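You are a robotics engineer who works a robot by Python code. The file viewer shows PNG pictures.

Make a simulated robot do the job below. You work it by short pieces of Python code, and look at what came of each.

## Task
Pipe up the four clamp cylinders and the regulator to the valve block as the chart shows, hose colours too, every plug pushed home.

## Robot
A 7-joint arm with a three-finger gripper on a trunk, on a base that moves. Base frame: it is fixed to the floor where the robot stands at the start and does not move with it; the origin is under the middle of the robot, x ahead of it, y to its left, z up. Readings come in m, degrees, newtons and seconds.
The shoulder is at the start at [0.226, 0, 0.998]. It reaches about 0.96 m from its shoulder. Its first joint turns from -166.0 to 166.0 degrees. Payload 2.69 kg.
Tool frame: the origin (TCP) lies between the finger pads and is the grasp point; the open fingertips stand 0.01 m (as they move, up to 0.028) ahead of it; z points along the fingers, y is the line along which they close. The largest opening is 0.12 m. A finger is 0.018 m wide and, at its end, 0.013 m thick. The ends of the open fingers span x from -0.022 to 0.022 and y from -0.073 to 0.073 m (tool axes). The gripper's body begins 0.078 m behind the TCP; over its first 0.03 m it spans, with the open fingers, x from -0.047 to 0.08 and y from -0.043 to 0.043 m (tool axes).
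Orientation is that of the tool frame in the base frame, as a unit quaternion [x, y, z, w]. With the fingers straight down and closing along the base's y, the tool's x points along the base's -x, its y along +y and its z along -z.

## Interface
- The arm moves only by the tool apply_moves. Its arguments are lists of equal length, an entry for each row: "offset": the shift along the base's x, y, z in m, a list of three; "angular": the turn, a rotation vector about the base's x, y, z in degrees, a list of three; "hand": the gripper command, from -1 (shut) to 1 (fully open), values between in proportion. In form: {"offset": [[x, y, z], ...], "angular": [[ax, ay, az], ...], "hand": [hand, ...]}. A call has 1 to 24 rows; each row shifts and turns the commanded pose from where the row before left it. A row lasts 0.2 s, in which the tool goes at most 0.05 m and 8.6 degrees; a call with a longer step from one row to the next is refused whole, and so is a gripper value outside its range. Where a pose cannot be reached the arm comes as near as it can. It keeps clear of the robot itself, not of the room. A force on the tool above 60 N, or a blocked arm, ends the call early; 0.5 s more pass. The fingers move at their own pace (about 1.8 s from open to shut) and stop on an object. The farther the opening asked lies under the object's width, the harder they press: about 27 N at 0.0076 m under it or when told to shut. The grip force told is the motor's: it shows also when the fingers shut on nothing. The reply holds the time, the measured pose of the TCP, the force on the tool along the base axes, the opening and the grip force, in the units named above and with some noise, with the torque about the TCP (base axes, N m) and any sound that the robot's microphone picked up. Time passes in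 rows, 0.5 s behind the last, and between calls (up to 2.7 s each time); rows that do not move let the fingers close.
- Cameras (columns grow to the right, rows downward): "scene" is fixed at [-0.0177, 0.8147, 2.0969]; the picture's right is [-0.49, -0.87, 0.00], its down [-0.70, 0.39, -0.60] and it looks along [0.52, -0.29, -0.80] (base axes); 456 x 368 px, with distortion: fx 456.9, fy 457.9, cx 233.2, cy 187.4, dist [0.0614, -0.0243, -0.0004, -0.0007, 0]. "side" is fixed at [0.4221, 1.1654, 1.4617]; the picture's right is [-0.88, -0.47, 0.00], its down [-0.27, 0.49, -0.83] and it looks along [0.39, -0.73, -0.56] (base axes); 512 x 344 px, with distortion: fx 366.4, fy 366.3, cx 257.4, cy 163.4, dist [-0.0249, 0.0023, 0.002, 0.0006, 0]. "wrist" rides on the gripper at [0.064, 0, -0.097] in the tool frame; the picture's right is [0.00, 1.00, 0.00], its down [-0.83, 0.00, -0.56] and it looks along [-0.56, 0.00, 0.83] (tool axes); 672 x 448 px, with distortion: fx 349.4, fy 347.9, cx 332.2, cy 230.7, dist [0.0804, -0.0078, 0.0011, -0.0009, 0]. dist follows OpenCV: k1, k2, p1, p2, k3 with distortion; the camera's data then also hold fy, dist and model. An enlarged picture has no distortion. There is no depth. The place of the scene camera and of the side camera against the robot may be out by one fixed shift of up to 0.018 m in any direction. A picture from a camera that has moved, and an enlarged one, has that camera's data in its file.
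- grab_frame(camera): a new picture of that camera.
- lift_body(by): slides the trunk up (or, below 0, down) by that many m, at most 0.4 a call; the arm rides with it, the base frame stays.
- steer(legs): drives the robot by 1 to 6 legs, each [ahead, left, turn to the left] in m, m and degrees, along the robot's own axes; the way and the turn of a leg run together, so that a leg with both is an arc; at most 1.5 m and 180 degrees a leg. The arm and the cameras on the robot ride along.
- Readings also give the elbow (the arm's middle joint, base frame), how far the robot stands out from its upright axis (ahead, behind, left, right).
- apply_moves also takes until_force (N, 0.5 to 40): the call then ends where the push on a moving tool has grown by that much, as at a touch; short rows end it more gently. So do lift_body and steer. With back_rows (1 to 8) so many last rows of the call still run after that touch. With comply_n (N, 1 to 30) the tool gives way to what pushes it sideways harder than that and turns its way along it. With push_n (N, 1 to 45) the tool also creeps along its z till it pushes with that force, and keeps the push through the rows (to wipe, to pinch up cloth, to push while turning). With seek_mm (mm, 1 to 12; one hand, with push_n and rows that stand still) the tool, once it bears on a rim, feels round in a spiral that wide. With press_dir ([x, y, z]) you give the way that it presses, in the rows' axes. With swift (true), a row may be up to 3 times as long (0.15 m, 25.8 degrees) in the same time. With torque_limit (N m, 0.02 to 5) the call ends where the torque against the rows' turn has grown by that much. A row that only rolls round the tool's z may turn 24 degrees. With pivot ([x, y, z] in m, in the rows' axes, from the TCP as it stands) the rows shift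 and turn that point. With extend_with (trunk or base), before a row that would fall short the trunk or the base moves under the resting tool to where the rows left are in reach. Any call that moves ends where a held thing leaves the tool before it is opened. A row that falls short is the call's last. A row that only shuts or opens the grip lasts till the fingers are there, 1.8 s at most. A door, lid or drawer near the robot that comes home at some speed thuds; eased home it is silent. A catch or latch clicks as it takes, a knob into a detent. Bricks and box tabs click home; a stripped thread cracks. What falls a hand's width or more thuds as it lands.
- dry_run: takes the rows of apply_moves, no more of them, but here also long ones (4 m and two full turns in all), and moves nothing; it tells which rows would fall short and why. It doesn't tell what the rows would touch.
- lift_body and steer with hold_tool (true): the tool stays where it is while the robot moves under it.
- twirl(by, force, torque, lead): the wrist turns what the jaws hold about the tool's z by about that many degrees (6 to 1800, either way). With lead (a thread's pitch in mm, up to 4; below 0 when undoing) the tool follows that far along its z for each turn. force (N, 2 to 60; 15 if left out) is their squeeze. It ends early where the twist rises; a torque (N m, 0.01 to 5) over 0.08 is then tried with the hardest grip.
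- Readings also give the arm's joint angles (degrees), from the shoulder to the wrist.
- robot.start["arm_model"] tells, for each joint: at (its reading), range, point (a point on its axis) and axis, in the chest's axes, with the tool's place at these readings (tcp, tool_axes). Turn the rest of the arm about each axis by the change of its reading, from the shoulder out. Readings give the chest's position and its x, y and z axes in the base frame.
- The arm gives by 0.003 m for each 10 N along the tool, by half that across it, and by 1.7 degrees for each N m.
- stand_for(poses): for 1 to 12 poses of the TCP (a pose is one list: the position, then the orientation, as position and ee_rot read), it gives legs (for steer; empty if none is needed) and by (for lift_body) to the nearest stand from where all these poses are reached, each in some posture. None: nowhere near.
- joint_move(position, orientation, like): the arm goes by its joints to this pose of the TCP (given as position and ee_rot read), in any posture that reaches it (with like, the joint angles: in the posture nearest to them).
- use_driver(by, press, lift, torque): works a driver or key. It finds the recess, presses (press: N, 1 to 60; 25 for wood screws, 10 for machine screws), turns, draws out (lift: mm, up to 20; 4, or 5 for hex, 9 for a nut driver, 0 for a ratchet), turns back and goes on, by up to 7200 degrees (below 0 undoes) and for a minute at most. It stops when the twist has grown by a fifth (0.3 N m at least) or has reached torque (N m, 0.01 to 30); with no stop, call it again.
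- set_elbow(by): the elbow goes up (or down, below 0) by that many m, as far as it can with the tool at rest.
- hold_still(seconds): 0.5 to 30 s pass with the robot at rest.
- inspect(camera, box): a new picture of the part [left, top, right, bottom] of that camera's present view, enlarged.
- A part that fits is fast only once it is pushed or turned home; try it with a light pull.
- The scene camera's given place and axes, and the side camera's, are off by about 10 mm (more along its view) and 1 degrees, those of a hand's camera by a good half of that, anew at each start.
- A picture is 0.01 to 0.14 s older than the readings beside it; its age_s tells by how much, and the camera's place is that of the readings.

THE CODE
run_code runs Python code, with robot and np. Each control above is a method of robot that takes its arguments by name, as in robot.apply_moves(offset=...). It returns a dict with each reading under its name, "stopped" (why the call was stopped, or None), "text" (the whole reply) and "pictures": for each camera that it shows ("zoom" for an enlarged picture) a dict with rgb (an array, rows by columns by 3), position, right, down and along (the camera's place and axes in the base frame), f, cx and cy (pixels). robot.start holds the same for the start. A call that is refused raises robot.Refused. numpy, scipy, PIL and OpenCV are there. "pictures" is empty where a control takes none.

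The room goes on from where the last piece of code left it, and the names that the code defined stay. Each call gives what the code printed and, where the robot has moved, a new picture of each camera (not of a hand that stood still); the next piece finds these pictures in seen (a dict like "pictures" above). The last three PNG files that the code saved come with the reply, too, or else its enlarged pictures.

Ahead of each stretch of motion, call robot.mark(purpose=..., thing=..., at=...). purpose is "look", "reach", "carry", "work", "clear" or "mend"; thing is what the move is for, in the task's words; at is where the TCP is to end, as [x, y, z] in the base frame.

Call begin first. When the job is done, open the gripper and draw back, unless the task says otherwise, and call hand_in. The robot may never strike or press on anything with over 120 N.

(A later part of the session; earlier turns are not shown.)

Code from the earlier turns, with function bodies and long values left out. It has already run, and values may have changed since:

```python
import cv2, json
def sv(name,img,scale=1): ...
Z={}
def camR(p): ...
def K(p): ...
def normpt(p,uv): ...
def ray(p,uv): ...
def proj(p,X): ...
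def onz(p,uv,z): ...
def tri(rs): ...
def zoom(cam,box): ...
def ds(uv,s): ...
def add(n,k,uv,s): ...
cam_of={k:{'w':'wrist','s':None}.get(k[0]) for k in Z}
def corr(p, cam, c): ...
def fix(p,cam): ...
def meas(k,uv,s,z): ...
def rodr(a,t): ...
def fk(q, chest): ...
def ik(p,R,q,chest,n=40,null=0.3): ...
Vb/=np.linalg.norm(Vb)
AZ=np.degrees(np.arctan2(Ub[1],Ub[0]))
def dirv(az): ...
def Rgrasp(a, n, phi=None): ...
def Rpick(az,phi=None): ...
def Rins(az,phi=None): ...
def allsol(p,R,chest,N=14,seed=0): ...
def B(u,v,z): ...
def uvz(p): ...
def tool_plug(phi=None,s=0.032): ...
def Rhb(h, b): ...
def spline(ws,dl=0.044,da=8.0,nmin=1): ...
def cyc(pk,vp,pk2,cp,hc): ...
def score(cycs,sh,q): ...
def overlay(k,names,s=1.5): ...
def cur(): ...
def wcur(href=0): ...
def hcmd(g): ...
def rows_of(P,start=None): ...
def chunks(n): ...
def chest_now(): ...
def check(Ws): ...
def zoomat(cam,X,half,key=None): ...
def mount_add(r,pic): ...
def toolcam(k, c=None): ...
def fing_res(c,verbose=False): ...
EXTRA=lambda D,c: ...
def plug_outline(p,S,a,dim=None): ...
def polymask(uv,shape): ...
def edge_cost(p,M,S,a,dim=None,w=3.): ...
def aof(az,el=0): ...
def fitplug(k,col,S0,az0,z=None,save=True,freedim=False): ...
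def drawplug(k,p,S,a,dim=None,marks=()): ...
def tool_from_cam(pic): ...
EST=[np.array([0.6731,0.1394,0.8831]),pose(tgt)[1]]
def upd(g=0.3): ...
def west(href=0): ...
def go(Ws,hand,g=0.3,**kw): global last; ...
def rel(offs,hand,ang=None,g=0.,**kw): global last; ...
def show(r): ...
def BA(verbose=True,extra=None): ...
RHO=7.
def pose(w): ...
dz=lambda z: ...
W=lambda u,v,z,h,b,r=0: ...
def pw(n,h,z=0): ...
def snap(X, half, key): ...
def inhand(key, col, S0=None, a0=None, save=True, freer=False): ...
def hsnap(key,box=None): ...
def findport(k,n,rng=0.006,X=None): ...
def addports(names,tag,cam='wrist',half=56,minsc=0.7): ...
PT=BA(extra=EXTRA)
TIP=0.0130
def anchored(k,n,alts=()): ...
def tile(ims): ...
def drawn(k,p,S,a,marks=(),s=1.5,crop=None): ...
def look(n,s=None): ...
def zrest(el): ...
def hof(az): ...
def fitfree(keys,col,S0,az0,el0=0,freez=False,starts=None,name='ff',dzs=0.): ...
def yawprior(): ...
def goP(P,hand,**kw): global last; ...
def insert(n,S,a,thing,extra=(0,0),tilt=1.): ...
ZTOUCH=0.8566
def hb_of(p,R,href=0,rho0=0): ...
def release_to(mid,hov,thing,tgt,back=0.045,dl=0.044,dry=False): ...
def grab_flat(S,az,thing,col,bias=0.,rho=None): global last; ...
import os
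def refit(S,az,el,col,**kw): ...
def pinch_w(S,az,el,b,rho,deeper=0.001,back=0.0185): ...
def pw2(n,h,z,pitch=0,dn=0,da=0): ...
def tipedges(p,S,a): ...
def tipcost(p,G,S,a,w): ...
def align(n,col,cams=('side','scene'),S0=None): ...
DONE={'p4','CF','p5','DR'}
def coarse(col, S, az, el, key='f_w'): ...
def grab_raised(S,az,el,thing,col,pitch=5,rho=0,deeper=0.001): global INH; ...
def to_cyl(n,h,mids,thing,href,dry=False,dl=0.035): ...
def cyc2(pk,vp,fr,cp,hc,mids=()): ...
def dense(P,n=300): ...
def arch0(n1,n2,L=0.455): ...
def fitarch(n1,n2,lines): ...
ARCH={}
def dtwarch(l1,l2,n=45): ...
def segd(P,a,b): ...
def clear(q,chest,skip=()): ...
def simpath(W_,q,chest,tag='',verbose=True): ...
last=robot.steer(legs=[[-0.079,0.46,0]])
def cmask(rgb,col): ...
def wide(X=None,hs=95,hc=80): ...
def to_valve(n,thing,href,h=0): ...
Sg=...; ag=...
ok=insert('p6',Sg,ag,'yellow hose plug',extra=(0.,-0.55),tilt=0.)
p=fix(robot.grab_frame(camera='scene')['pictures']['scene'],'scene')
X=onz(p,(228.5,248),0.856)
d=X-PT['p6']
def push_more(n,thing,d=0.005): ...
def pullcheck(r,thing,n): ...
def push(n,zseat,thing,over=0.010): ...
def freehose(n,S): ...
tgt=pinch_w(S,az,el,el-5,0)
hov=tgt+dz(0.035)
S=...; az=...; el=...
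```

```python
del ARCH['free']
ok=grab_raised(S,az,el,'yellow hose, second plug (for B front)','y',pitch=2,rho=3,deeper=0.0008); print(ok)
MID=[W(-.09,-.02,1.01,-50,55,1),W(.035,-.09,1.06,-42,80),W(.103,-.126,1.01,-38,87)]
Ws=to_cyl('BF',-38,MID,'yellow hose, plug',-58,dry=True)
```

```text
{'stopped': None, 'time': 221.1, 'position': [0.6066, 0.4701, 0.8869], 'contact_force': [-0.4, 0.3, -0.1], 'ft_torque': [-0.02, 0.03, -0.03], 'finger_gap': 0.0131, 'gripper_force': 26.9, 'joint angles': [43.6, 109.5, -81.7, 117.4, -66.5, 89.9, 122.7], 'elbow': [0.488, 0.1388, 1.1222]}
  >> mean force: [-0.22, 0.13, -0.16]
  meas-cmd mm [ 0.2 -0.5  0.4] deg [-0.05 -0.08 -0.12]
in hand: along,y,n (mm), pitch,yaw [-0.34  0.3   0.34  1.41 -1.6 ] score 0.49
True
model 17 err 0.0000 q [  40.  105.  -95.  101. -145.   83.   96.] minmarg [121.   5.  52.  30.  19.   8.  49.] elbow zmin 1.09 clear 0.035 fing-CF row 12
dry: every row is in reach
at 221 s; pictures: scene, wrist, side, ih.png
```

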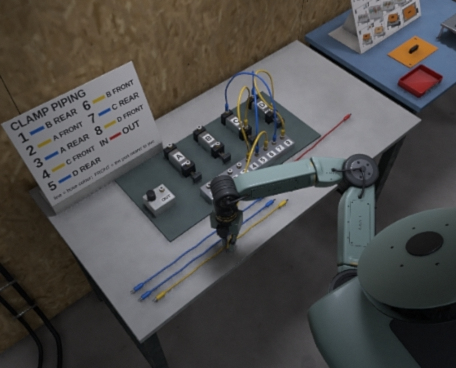

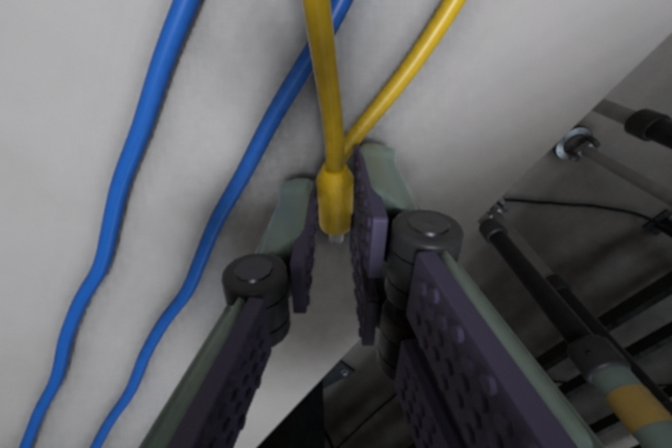

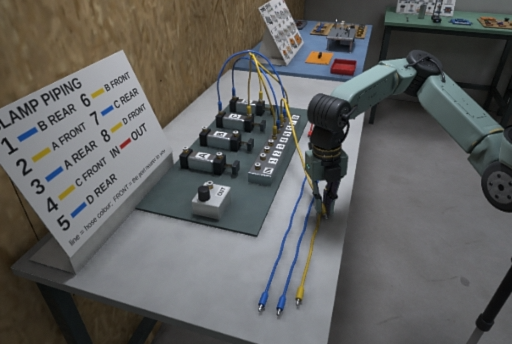

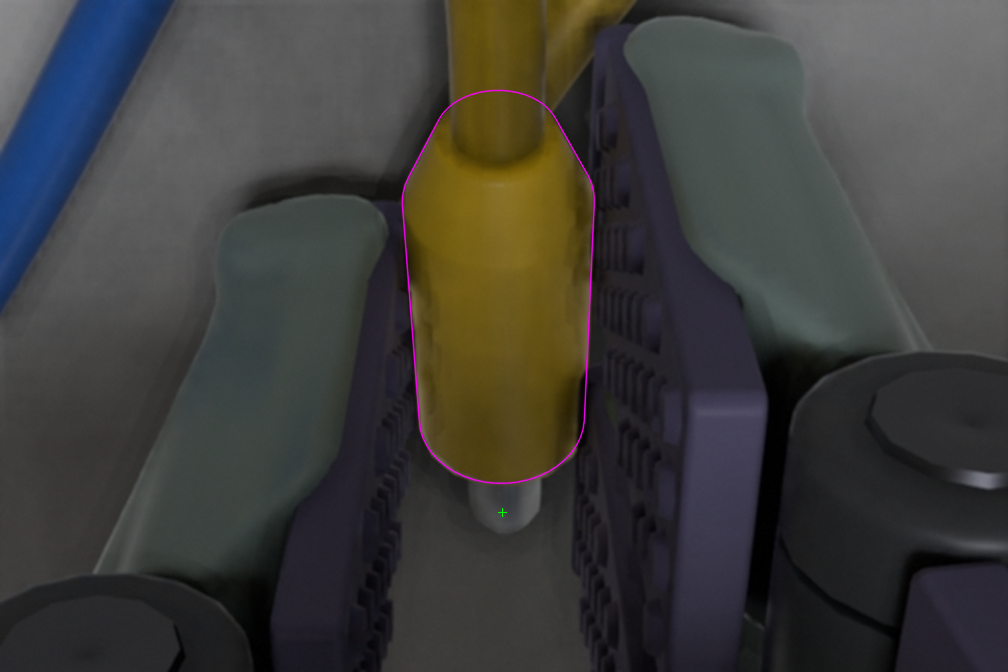

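```python
if to_cyl('BF',-38,MID,'yellow hose, plug',-58):
    wide(); Sg,ag=align('BF','y',S0=INH)
```

```text
model 17 err 0.0000 q [  40.  105.  -95.  101. -145.   83.   96.] minmarg [121.   5.  52.  30.  19.   8.  49.] elbow zmin 1.09 clear 0.035 fing-CF row 12
dry: every row is in reach
{'stopped': None, 'time': 225.0, 'position': [0.9233, 0.3346, 0.9617], 'contact_force': [-0.4, 0.5, 0.1], 'ft_torque': [-0.01, -0.02, -0.05], 'finger_gap': 0.0126, 'gripper_force': 26.6, 'joint angles': [40.0, 105.0, -95.0, 100.4, -145.5, 83.3, 95.5], 'elbow': [0.5119, 0.149, 1.0845]}
  meas-cmd mm [ 2.4  1.6 -1.2] deg [ 0.1   0.02 -0.13]
  no anchor in al_wrist
  anchor al_side BF shift mm [0.2 0.1 0.1] sc 0.83
  anchor al_scene BR shift mm [-0.2 -0.1 -0.1] sc 1.53
in hand along,y,n mm / pitch,yaw [ 1.44  0.12  1.81  0.54 -0.75] scores [0.43, 0.14, -0.02]
tip - hole: n 1.9 y -0.5 z 9.3 mm; lean n -1.5 y 0.7 deg
at 225 s; pictures: scene, wrist, side, ar_s.png, ar_c.png, al.png
```

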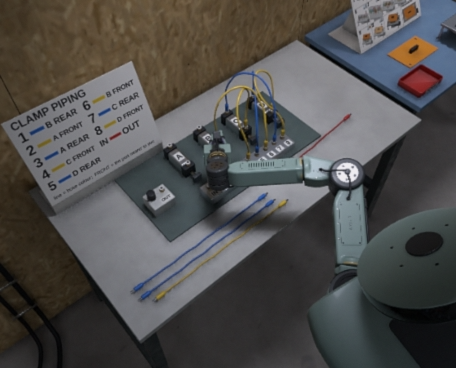

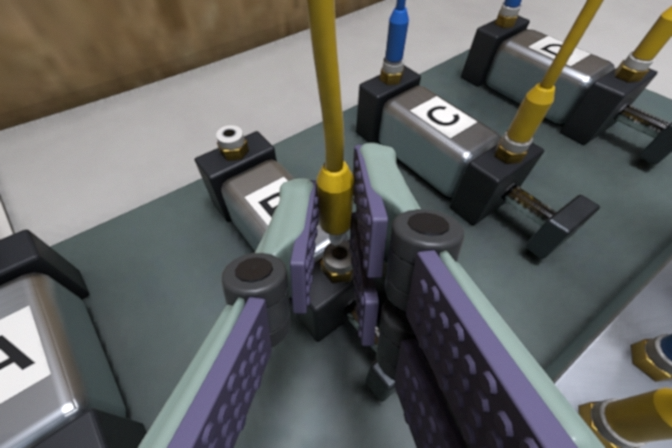

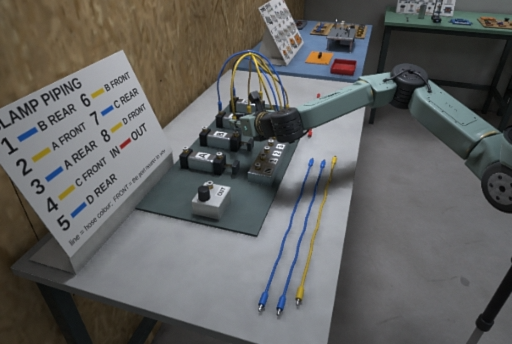

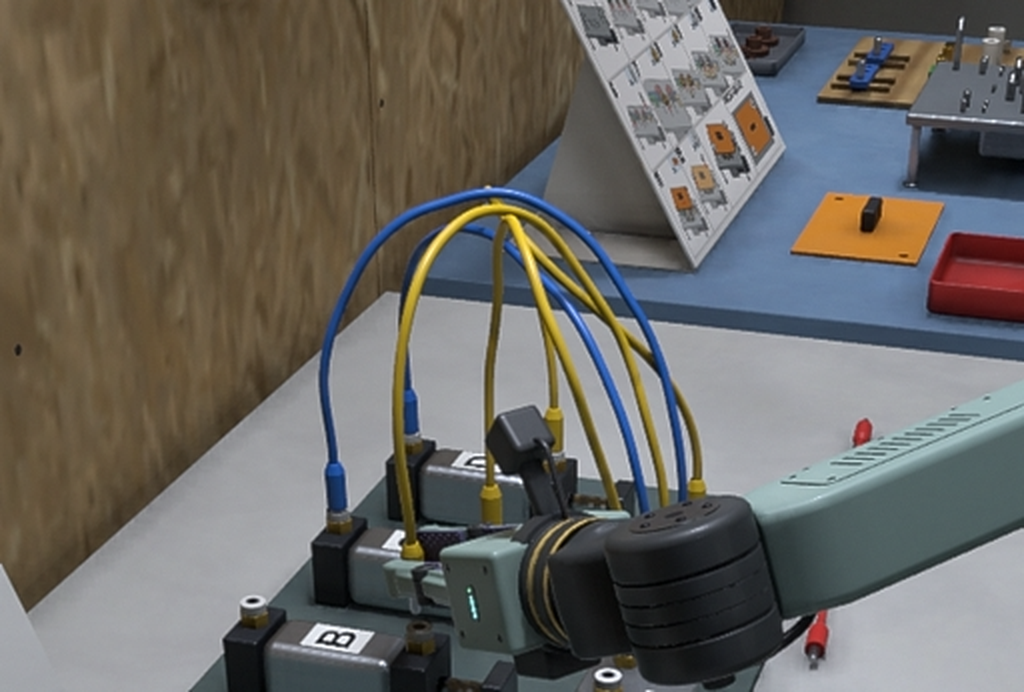

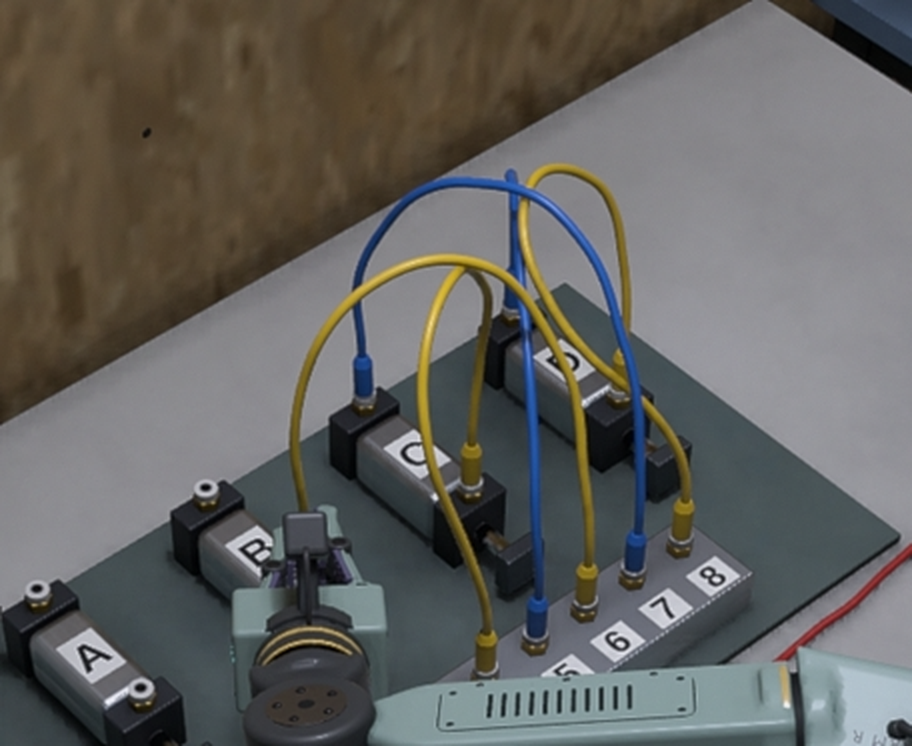

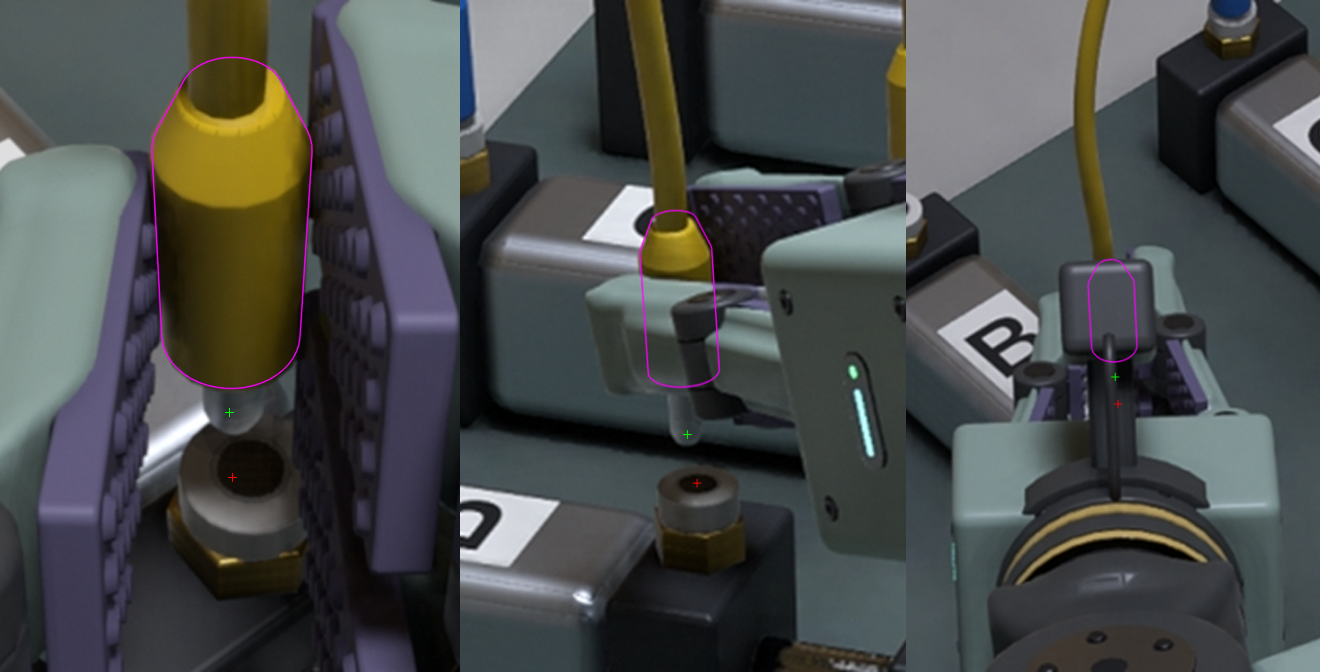

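```python
def anchored(k,n,alts=()):
    p=fix(Z[k],cam_of[k]); best=None
    for m in (n,)+tuple(alts):
        u,v=proj(p,PT[m])[0]; Hh,Ww=Z[k]['rgb'].shape[:2]
        if not (15<u<Ww-15 and 15<v<Hh-15): continue
        b,s=findport(k,m,0.005 if cam_of[k]=='wrist' else 0.002)
        if s>(0.4 if cam_of[k]=='wrist' else 0.7): best=(m,b,s); break
    if best is None: print('  no anchor in',k); return p,False
    m,b,s=best; o,d=ray(p,b); w=PT[m]-o; sh=w-d*(w@d); p['position']=p['position']+sh; print('  anchor',k,m,'shift mm',(sh*1e3).round(1),'sc %.2f'%s); return p,True
Sg,ag=align('BF','y',cams=('side',),S0=INH)
```

```text
anchor al_wrist BF shift mm [-0.1  2.1 -0.7] sc 0.78
  anchor al_side BF shift mm [0.2 0.  0.1] sc 0.88
in hand along,y,n mm / pitch,yaw [-0.76  0.12  0.22  2.36 -0.83] scores [0.4, 0.14]
tip - hole: n -0.2 y -2.3 z 10.9 mm; lean n 0.3 y 0.8 deg
at 225 s; pictures: al.png
```

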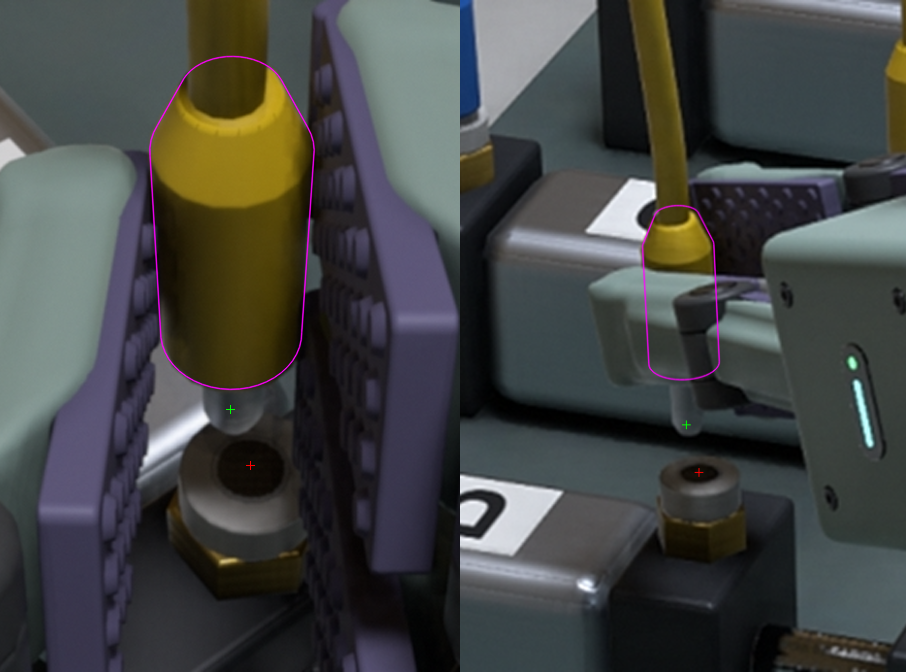

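```python
ok=insert('BF',Sg,ag,'yellow hose plug',extra=(0.,-0.3),tilt=0.)
if ok: DONE.add('BF')
```

```text
{'stopped': None, 'time': 227.0, 'position': [0.9202, 0.331, 0.9473], 'contact_force': [1.3, 0.4, 5.4], 'ft_torque': [-0.03, -0.09, 0.03], 'finger_gap': 0.0126, 'gripper_force': 27.0, 'joint angles': [40.3, 103.7, -96.2, 101.3, -147.4, 83.3, 96.9], 'elbow': [0.5138, 0.1441, 1.0741]}
  to go mm 8.6
{'stopped': None, 'time': 229.0, 'position': [0.9203, 0.3327, 0.9373], 'contact_force': [-0.5, 0.3, 15.0], 'ft_torque': [-0.14, -0.27, -0.02], 'finger_gap': 0.0126, 'gripper_force': 26.5, 'joint angles': [40.1, 102.8, -97.3, 101.6, -149.5, 83.4, 97.9], 'elbow': [0.5146, 0.1411, 1.0683]}
  >> heard: snap
  meas-cmd mm [-0.6  1.1  8.6]
  to go mm -1.4 SNAP
{'stopped': None, 'time': 230.1, 'position': [0.9216, 0.3328, 0.9393], 'contact_force': [-0.9, 0.8, -4.7], 'ft_torque': [0.06, 0.06, 0.0], 'finger_gap': 0.0126, 'gripper_force': 26.7, 'joint angles': [40.3, 103.2, -96.5, 101.3, -147.6, 83.3, 96.8], 'elbow': [0.5131, 0.1445, 1.0739]}
  >> mean force: [0.13, 0.28, -3.19]
  meas-cmd mm [ 0.7  1.2 -1.5]
at 230 s; pictures: scene, wrist, side, look.png
```

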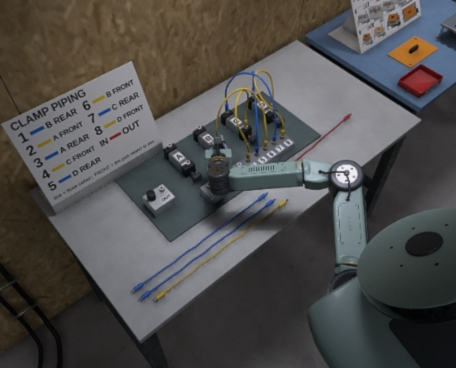

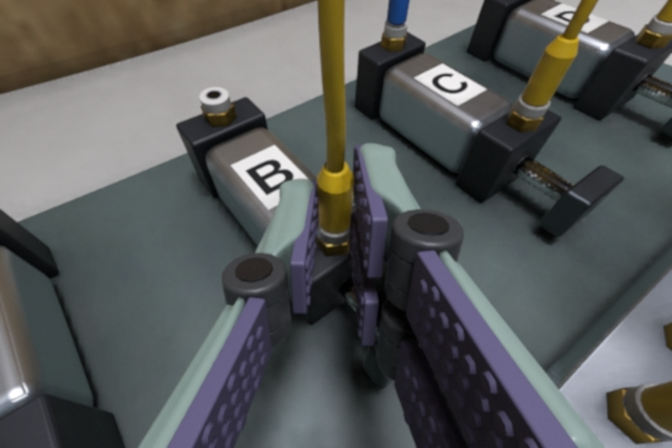

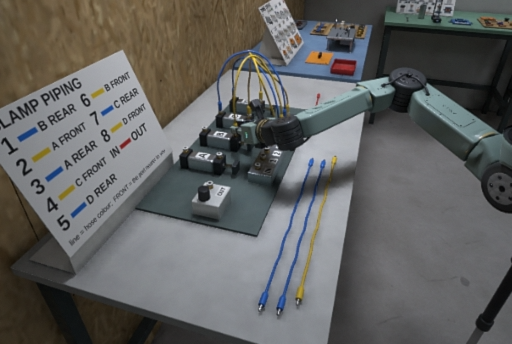

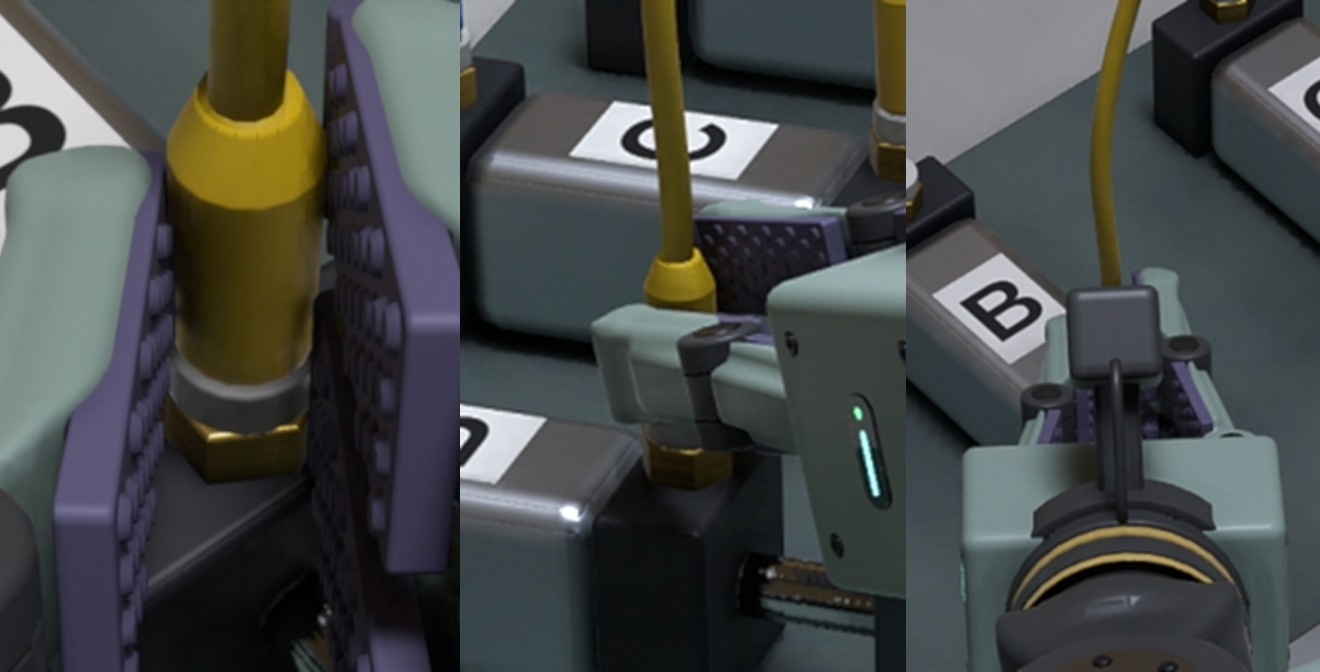

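```python
ARCH['BF']=dense(arch0('p6','BF'),120)
SAVE=dict(ARCH)
def test(n,vp,hs,chest,others=()):
    global ARCH
    ARCH=dict(SAVE)
    for a,b in others: ARCH[b]=dense(arch0(a,b),120)
    ARCH['own']=dense(arch0(vp,n),120)[:75]
    for h in hs:
        q=np.array([25,108,-82,85,-70,90,135.]); w0=W(-.12,.3,.9,-70,14); end=pw2(n,h,0,5)
        print(n,h,end=' '); simpath(spline([w0,W(0,.15,1.02,(h-70)/2,60),end+dz(.09),end]),ik(*pose(w0),q,chest,40)[0],chest)
    ARCH=dict(SAVE)
ch=chest_now()
test('BR','p1',(-45,-55,-65,-75),ch)
test('AR','p3',(-25,-35,-45,-55),ch,[('p1','BR')])
test('AF','p2',(-20,-35,-50),ch,[('p1','BR'),('p3','AR')])
test('OUT','IN',(0,-20,-40),ch,[('p1','BR'),('p3','AR'),('p2','AF')])
```

```text
BR -45  16 err 0.0000 q [  21.  104. -104.   68. -139.   76.   92.] minmarg [143.   1.  43.  62.  25.   2.  35.] elbow zmin 1.07 clear 0.011 hand-own row 13
BR -55  16 err 0.0000 q [  12.  104. -109.   56. -134.   81.   94.] minmarg [152.   1.  38.  49.  30.   1.  35.] elbow zmin 1.07 clear 0.022 cam-own row 14
BR -65  16 err 0.0000 q [   0.  101. -114.   35. -130.   84.   92.] minmarg [158.   1.  33.  24.  34.   0.  34.] elbow zmin 1.05 clear 0.033 cam-own row 14
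BR -75  16 err 0.0498 q [  -8.   98. -120.   19. -127.   88.   91.] minmarg [149.   0.  27.  14.  37.   0.  33.] elbow zmin 1.03 clear 0.032 fing-own row 13
AR -25  15 err 0.0000 q [  22.  103.  -99.   81. -143.   70.   88.] minmarg [142.   2.  48.  62.  21.   4.  36.] elbow zmin 1.07 clear 0.049 cam-own row 13
AR -35  14 err 0.0000 q [  14.  104. -103.   73. -139.   77.   93.] minmarg [150.   2.  44.  62.  25.   3.  35.] elbow zmin 1.08 clear 0.057 fing-own row 11
AR -45  14 err 0.0000 q [   6.  105. -108.   62. -135.   83.   96.] minmarg [157.   1.  39.  56.  29.   2.  35.] elbow zmin 1.08 clear 0.062 fing-own row 10
AR -55  14 err 0.0000 q [  -4.  103. -113.   46. -131.   87.   96.] minmarg [157.   1.  34.  39.  33.   1.  34.] elbow zmin 1.06 clear 0.063 fing-own row 10
AF -20  14 err 0.0000 q [  36.  102.  -93.  108. -146.   77.   91.] minmarg [127.   2.  54.  39.  18.   5.  36.] elbow zmin 1.07 clear 0.042 hand-BR row 13
AF -35  13 err 0.0000 q [  26.  107.  -99.   99. -140.   89.  102.] minmarg [137.   2.  48.  48.  24.   3.  36.] elbow zmin 1.10 clear 0.056 cam-own row 10
AF -50  12 err 0.0000 q [  15.  110. -106.   87. -132.   98.  109.] minmarg [149.   1.  41.  60.  32.   2.  35.] elbow zmin 1.11 clear 0.061 fing-own row 9
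OUT 0  15 err 0.0000 q [  34.   97.  -89.  115. -148.   71.   83.] minmarg [130.   4.  58.  32.  16.   7.  38.] elbow zmin 1.04 clear 0.044 cam-own row 12
OUT -20  14 err 0.0000 q [  20.  106.  -97.  107. -142.   88.  101.] minmarg [143.   3.  50.  40.  22.   5.  37.] elbow zmin 1.09 clear 0.051 fing-own row 10
OUT -40  12 err 0.0000 q [   5.  111. -105.   91. -131.  101.  112.] minmarg [155.   2.  42.  56.  33.   3.  36.] elbow zmin 1.11 clear 0.053 fing-own row 8
at 230 s; pictures: none, as the robot has not moved
```

```python
p=fix(robot.start['pictures']['scene'],'scene'); print('chart foot',uvz(onz(p,(53,216),.849)),uvz(onz(p,(163,160),.849)))
S=PT['b2i']+TIP*Vb; zoomat('scene',S,26,'f_c2'); S,az=fitplug('f_c2','b',S,AZ-90,save=False)
tgt=np.r_[S[:2],ZTOUCH,hof(az),0,RHO]; hov=tgt+dz(0.035)
if release_to([W(-0.03,-0.04,0.97,-12,62),W(-0.12,-0.10,0.935,62,14,5)],hov,'blue hose, first plug (for port 1)',tgt,back=0.055):
    snap(tgt[:3],110,'f_w'); S,az=fitplug('f_w','b',S,az)
```

```text
chart foot [0.2593 0.4337 0.849 ] [0.223  0.0298 0.849 ]
fit f_c2 [0.7115 0.2708 0.8552] uv [-0.1266 -0.1361  0.8552] h 90.8 score 0.60 []
model 22 err 0.0000 q [ 57. 111. -81. 112. -86.  98. -46.] minmarg [107.  12.  52.  26.  19.  13.  71.] elbow zmin 1.08 clear 0.041 fing-BF row 0
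dry: every row is in reach
{'stopped': None, 'time': 231.2, 'position': [0.9112, 0.337, 0.9407], 'contact_force': [0.4, 0.5, 0.1], 'ft_torque': [-0.01, 0.0, 0.01], 'finger_gap': 0.0231, 'gripper_force': 0.2, 'joint angles': [40.6, 103.4, -96.3, 103.5, -147.8, 84.9, 97.7], 'elbow': [0.5104, 0.1447, 1.073]}
  meas-cmd mm [ 1.  -0.1  0.9]
{'stopped': None, 'time': 236.1, 'position': [0.7041, 0.2913, 0.917], 'contact_force': [-0.5, 0.3, -0.4], 'ft_torque': [-0.02, -0.03, 0.0], 'finger_gap': 0.0231, 'gripper_force': 0.0, 'joint angles': [56.6, 106.7, -79.3, 112.0, -89.1, 101.7, -45.9], 'elbow': [0.4382, 0.0789, 1.1067]}
  meas-cmd mm [ 0.1 -0.1 -0.6] deg [ 0.04 -0.21  0.05]
fit f_w [0.7108 0.2692 0.8552] uv [-0.1275 -0.1376  0.8552] h 89.9 score 0.56 []
at 236 s; pictures: scene, wrist, side, f_w.png
```

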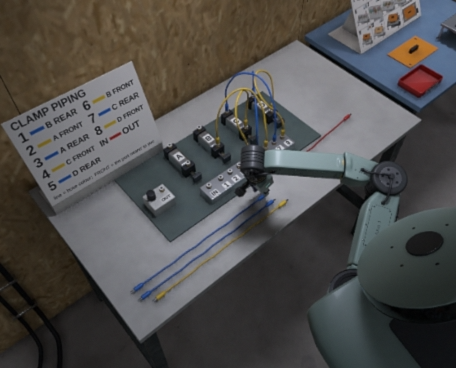

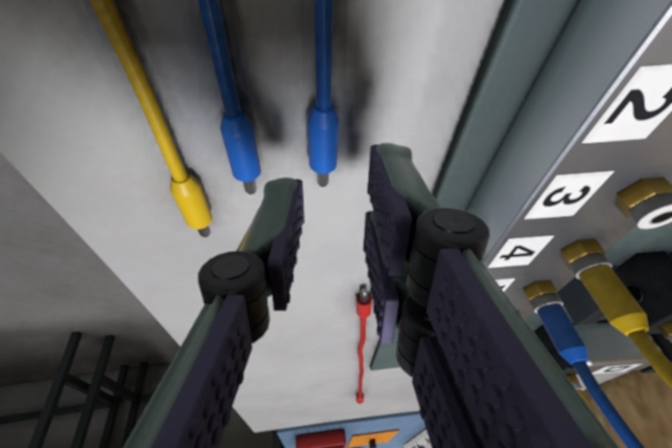

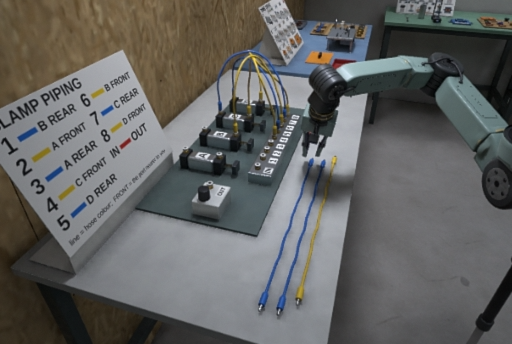

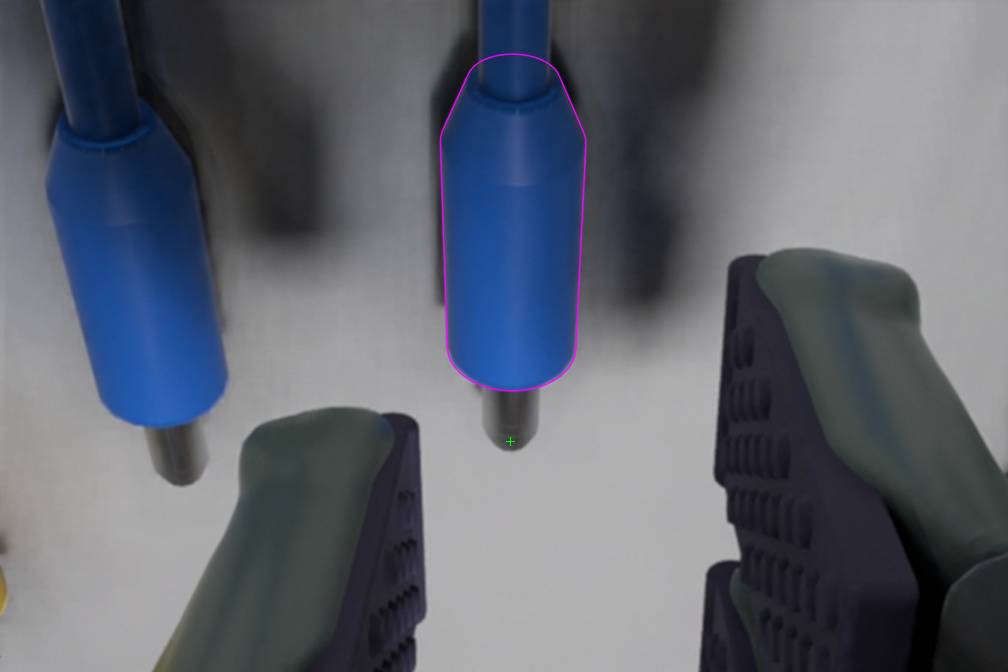

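```python
if grab_flat(S,az,'blue hose, first plug (for port 1)','b'):
    if to_valve('p1','blue hose, plug',90): Sg,ag=align('p1','b')
```

```text
{'stopped': None, 'time': 237.0, 'position': [0.7042, 0.2896, 0.8849], 'contact_force': [0.7, -0.1, -0.2], 'ft_torque': [0.02, 0.02, -0.03], 'finger_gap': 0.0231, 'gripper_force': 0.1, 'joint angles': [56.6, 104.8, -82.6, 113.6, -91.7, 99.7, -43.6], 'elbow': [0.4432, 0.0731, 1.0916]}
  meas-cmd mm [ 0.4  0.4 -1.7] deg [ 0.08 -0.04 -0.03]
{'stopped': None, 'time': 240.8, 'position': [0.7046, 0.2893, 0.8826], 'contact_force': [3.2, 0.0, 1.4], 'ft_torque': [0.05, -0.09, -0.02], 'finger_gap': 0.0129, 'gripper_force': 26.4, 'joint angles': [56.8, 104.5, -83.0, 113.8, -92.2, 99.2, -43.4], 'elbow': [0.4375, 0.0738, 1.0897]}
  >> mean force: [1.81, 0.22, 2.2] | a touch in row 9; it went on from row 10
  touch height vs expected mm 0.0
in hand: along,y,n (mm), pitch,yaw [-1.06  0.13  0.5  -0.59 -0.97] score 0.45
model 19 err 0.0000 q [  67.   82.  -81.  133. -150.   61.   64.] minmarg [ 86.  16.  63.  11.  14.  16. 108.] elbow zmin 0.95 clear 0.091 fing-CF row 18
dry: every row is in reach
{'stopped': None, 'time': 245.2, 'position': [0.7926, 0.3742, 0.9508], 'contact_force': [0.5, -0.3, 0.2], 'ft_torque': [-0.06, 0.07, 0.03], 'finger_gap': 0.0129, 'gripper_force': 26.6, 'joint angles': [67.2, 82.0, -81.3, 132.6, -150.4, 61.1, 63.9], 'elbow': [0.3913, 0.0311, 0.955]}
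  meas-cmd mm [-1.3 -0.4  1.4] deg [-0.17  0.12  0.07]
  anchor al_wrist p1 shift mm [-1.1  0.1 -0.7] sc 1.06
  anchor al_side p1 shift mm [ 0.4  0.3 -0.1] sc 1.19
  anchor al_scene IN shift mm [ 0.3 -0.   0.2] sc 1.64
in hand along,y,n mm / pitch,yaw [-0.8   0.08  0.86 -0.89 -0.67] scores [0.45, 0.17, 0.09]
tip - hole: n -0.8 y -0.0 z 12.5 mm; lean n -0.9 y 0.7 deg
at 248 s; pictures: scene, wrist, side, ih.png, al.png
```

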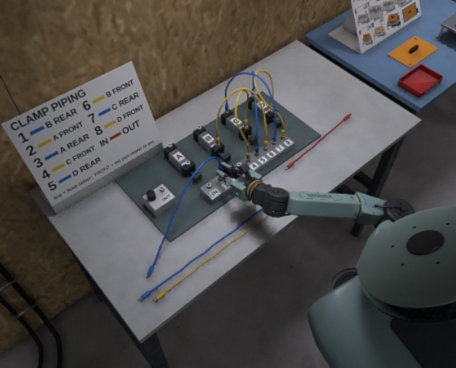

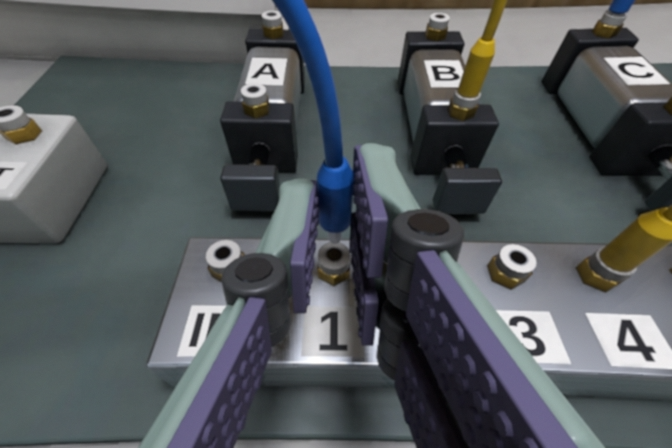

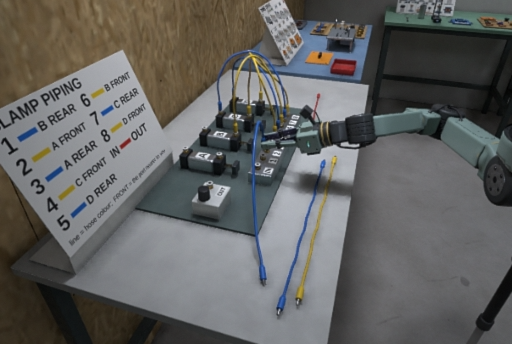

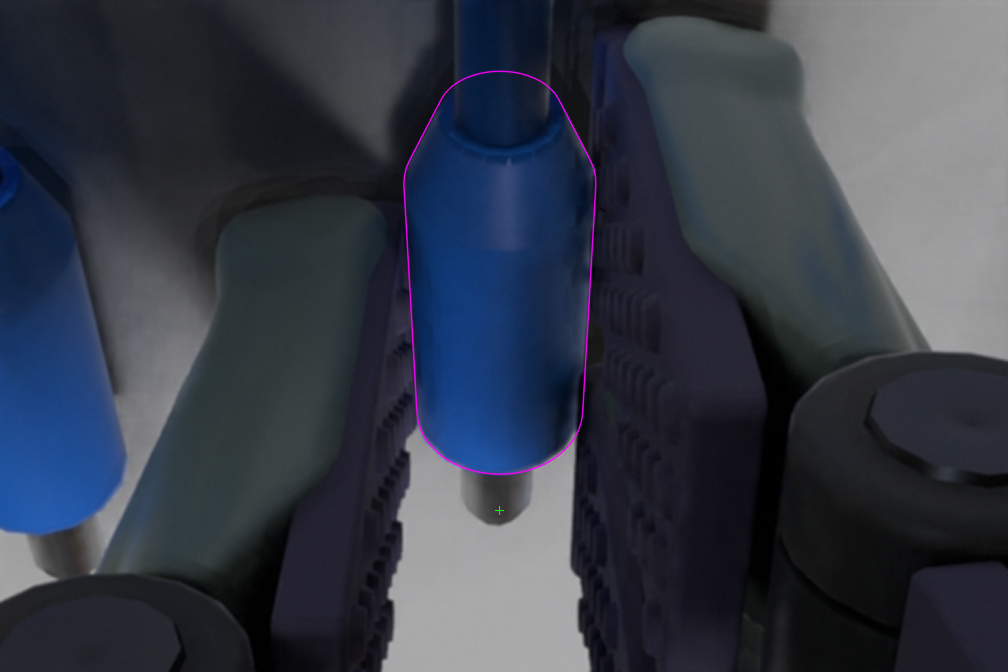

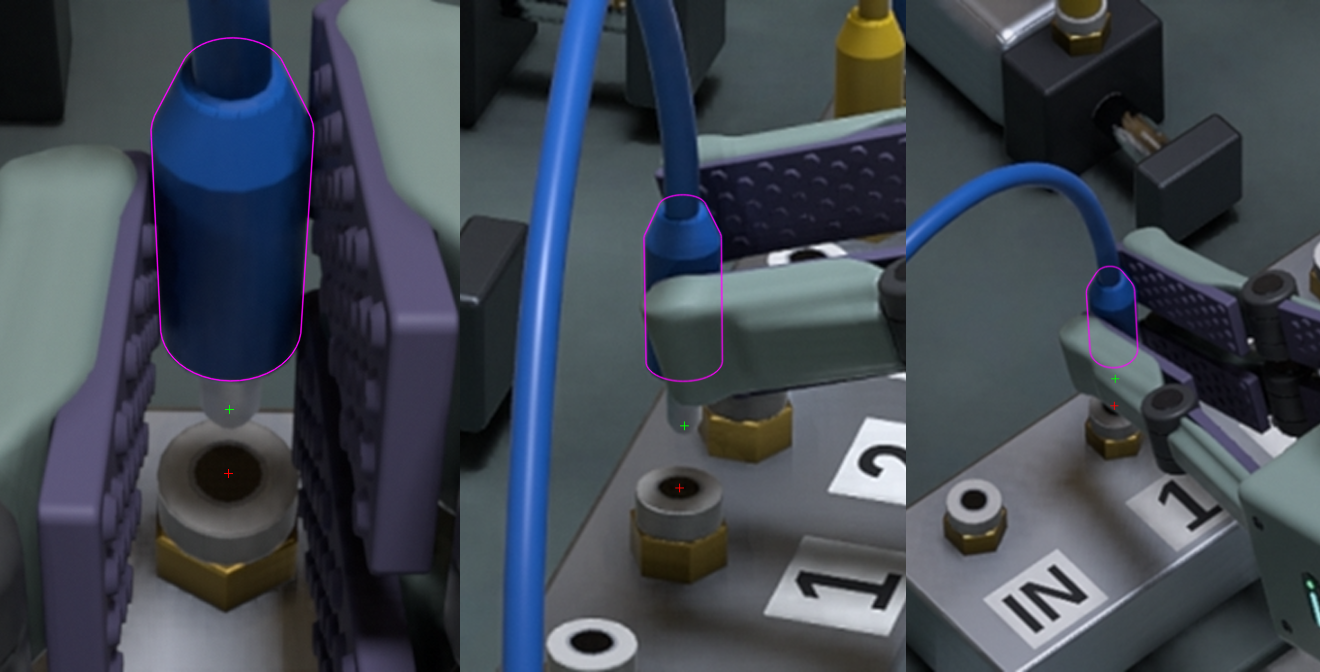

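```python
ok=insert('p1',Sg,ag,'blue hose plug',extra=(-0.2,-0.15),tilt=0.)
if ok: DONE.add('p1')
def findfree(n,px,col):
    p=fix(robot.grab_frame(camera='scene')['pictures']['scene'],'scene'); X=onz(p,px,0.856); d=X-PT[n]; az=np.degrees(np.arctan2(d[1],d[0]))
    zoomat('side',X,34,'f_s2'); zoomat('scene',X,34,'f_c2')
    S,az=coarse(col,X,az,19,'f_c2'); return fitfree(['f_c2','f_s2'],col,S,az,19)
S,az,el=findfree('p1',(149,275),'b')
zoomat('side',B(.22,.05,.93),50,'ch_s'); zoomat('scene',B(.22,.05,.93),50,'ch_c'); sv('ch.png',tile([cv2.resize(np.ascontiguousarray(Z[k]['rgb']),None,fx=1.5,fy=1.5,interpolation=cv2.INTER_CUBIC) for k in ('ch_s',)]+[cv2.resize(np.ascontiguousarray(Z['ch_c']['rgb']),None,fx=1.5,fy=1.5,interpolation=cv2.INTER_CUBIC)[:519]])); os.utime('look.png')
```

```text
{'stopped': None, 'time': 250.9, 'position': [0.7939, 0.3749, 0.9296], 'contact_force': [0.4, -1.1, 3.5], 'ft_torque': [-0.06, -0.12, -0.03], 'finger_gap': 0.0129, 'gripper_force': 27.4, 'joint angles': [67.5, 79.2, -84.0, 132.8, -154.3, 60.6, 63.9], 'elbow': [0.3887, 0.0302, 0.9343]}
  to go mm 5.3
{'stopped': None, 'time': 253.1, 'position': [0.7938, 0.3739, 0.9232], 'contact_force': [1.1, -0.7, 19.7], 'ft_torque': [0.06, -0.48, -0.03], 'finger_gap': 0.0129, 'gripper_force': 26.8, 'joint angles': [68.1, 77.9, -85.6, 133.1, -157.6, 59.7, 64.5], 'elbow': [0.3834, 0.0292, 0.9276]}
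  >> heard: snap
  meas-cmd mm [-0.3 -0.8  8.9]
  to go mm -1.1 SNAP
{'stopped': None, 'time': 254.3, 'position': [0.7935, 0.3744, 0.9243], 'contact_force': [-1.9, -2.4, -2.9], 'ft_torque': [-0.05, 0.08, -0.09], 'finger_gap': 0.0129, 'gripper_force': 26.3, 'joint angles': [67.5, 79.3, -84.4, 132.7, -154.1, 60.8, 64.0], 'elbow': [0.3892, 0.0328, 0.9358]}
  >> mean force: [-1.46, -2.98, -3.55]
  meas-cmd mm [-0.6 -0.3 -3.6]
coarse -0.59 0 -3 10
plug [0.6374 0.7247 0.8552] uvz [-0.1141  0.3236  0.8552] h -63.1 el 18.9 above rest 0.0 mm shifts [-1.4 -0.1] scores [0.5, 0.42]
at 254 s; pictures: scene, wrist, side, ff.png, ch.png, look.png
```

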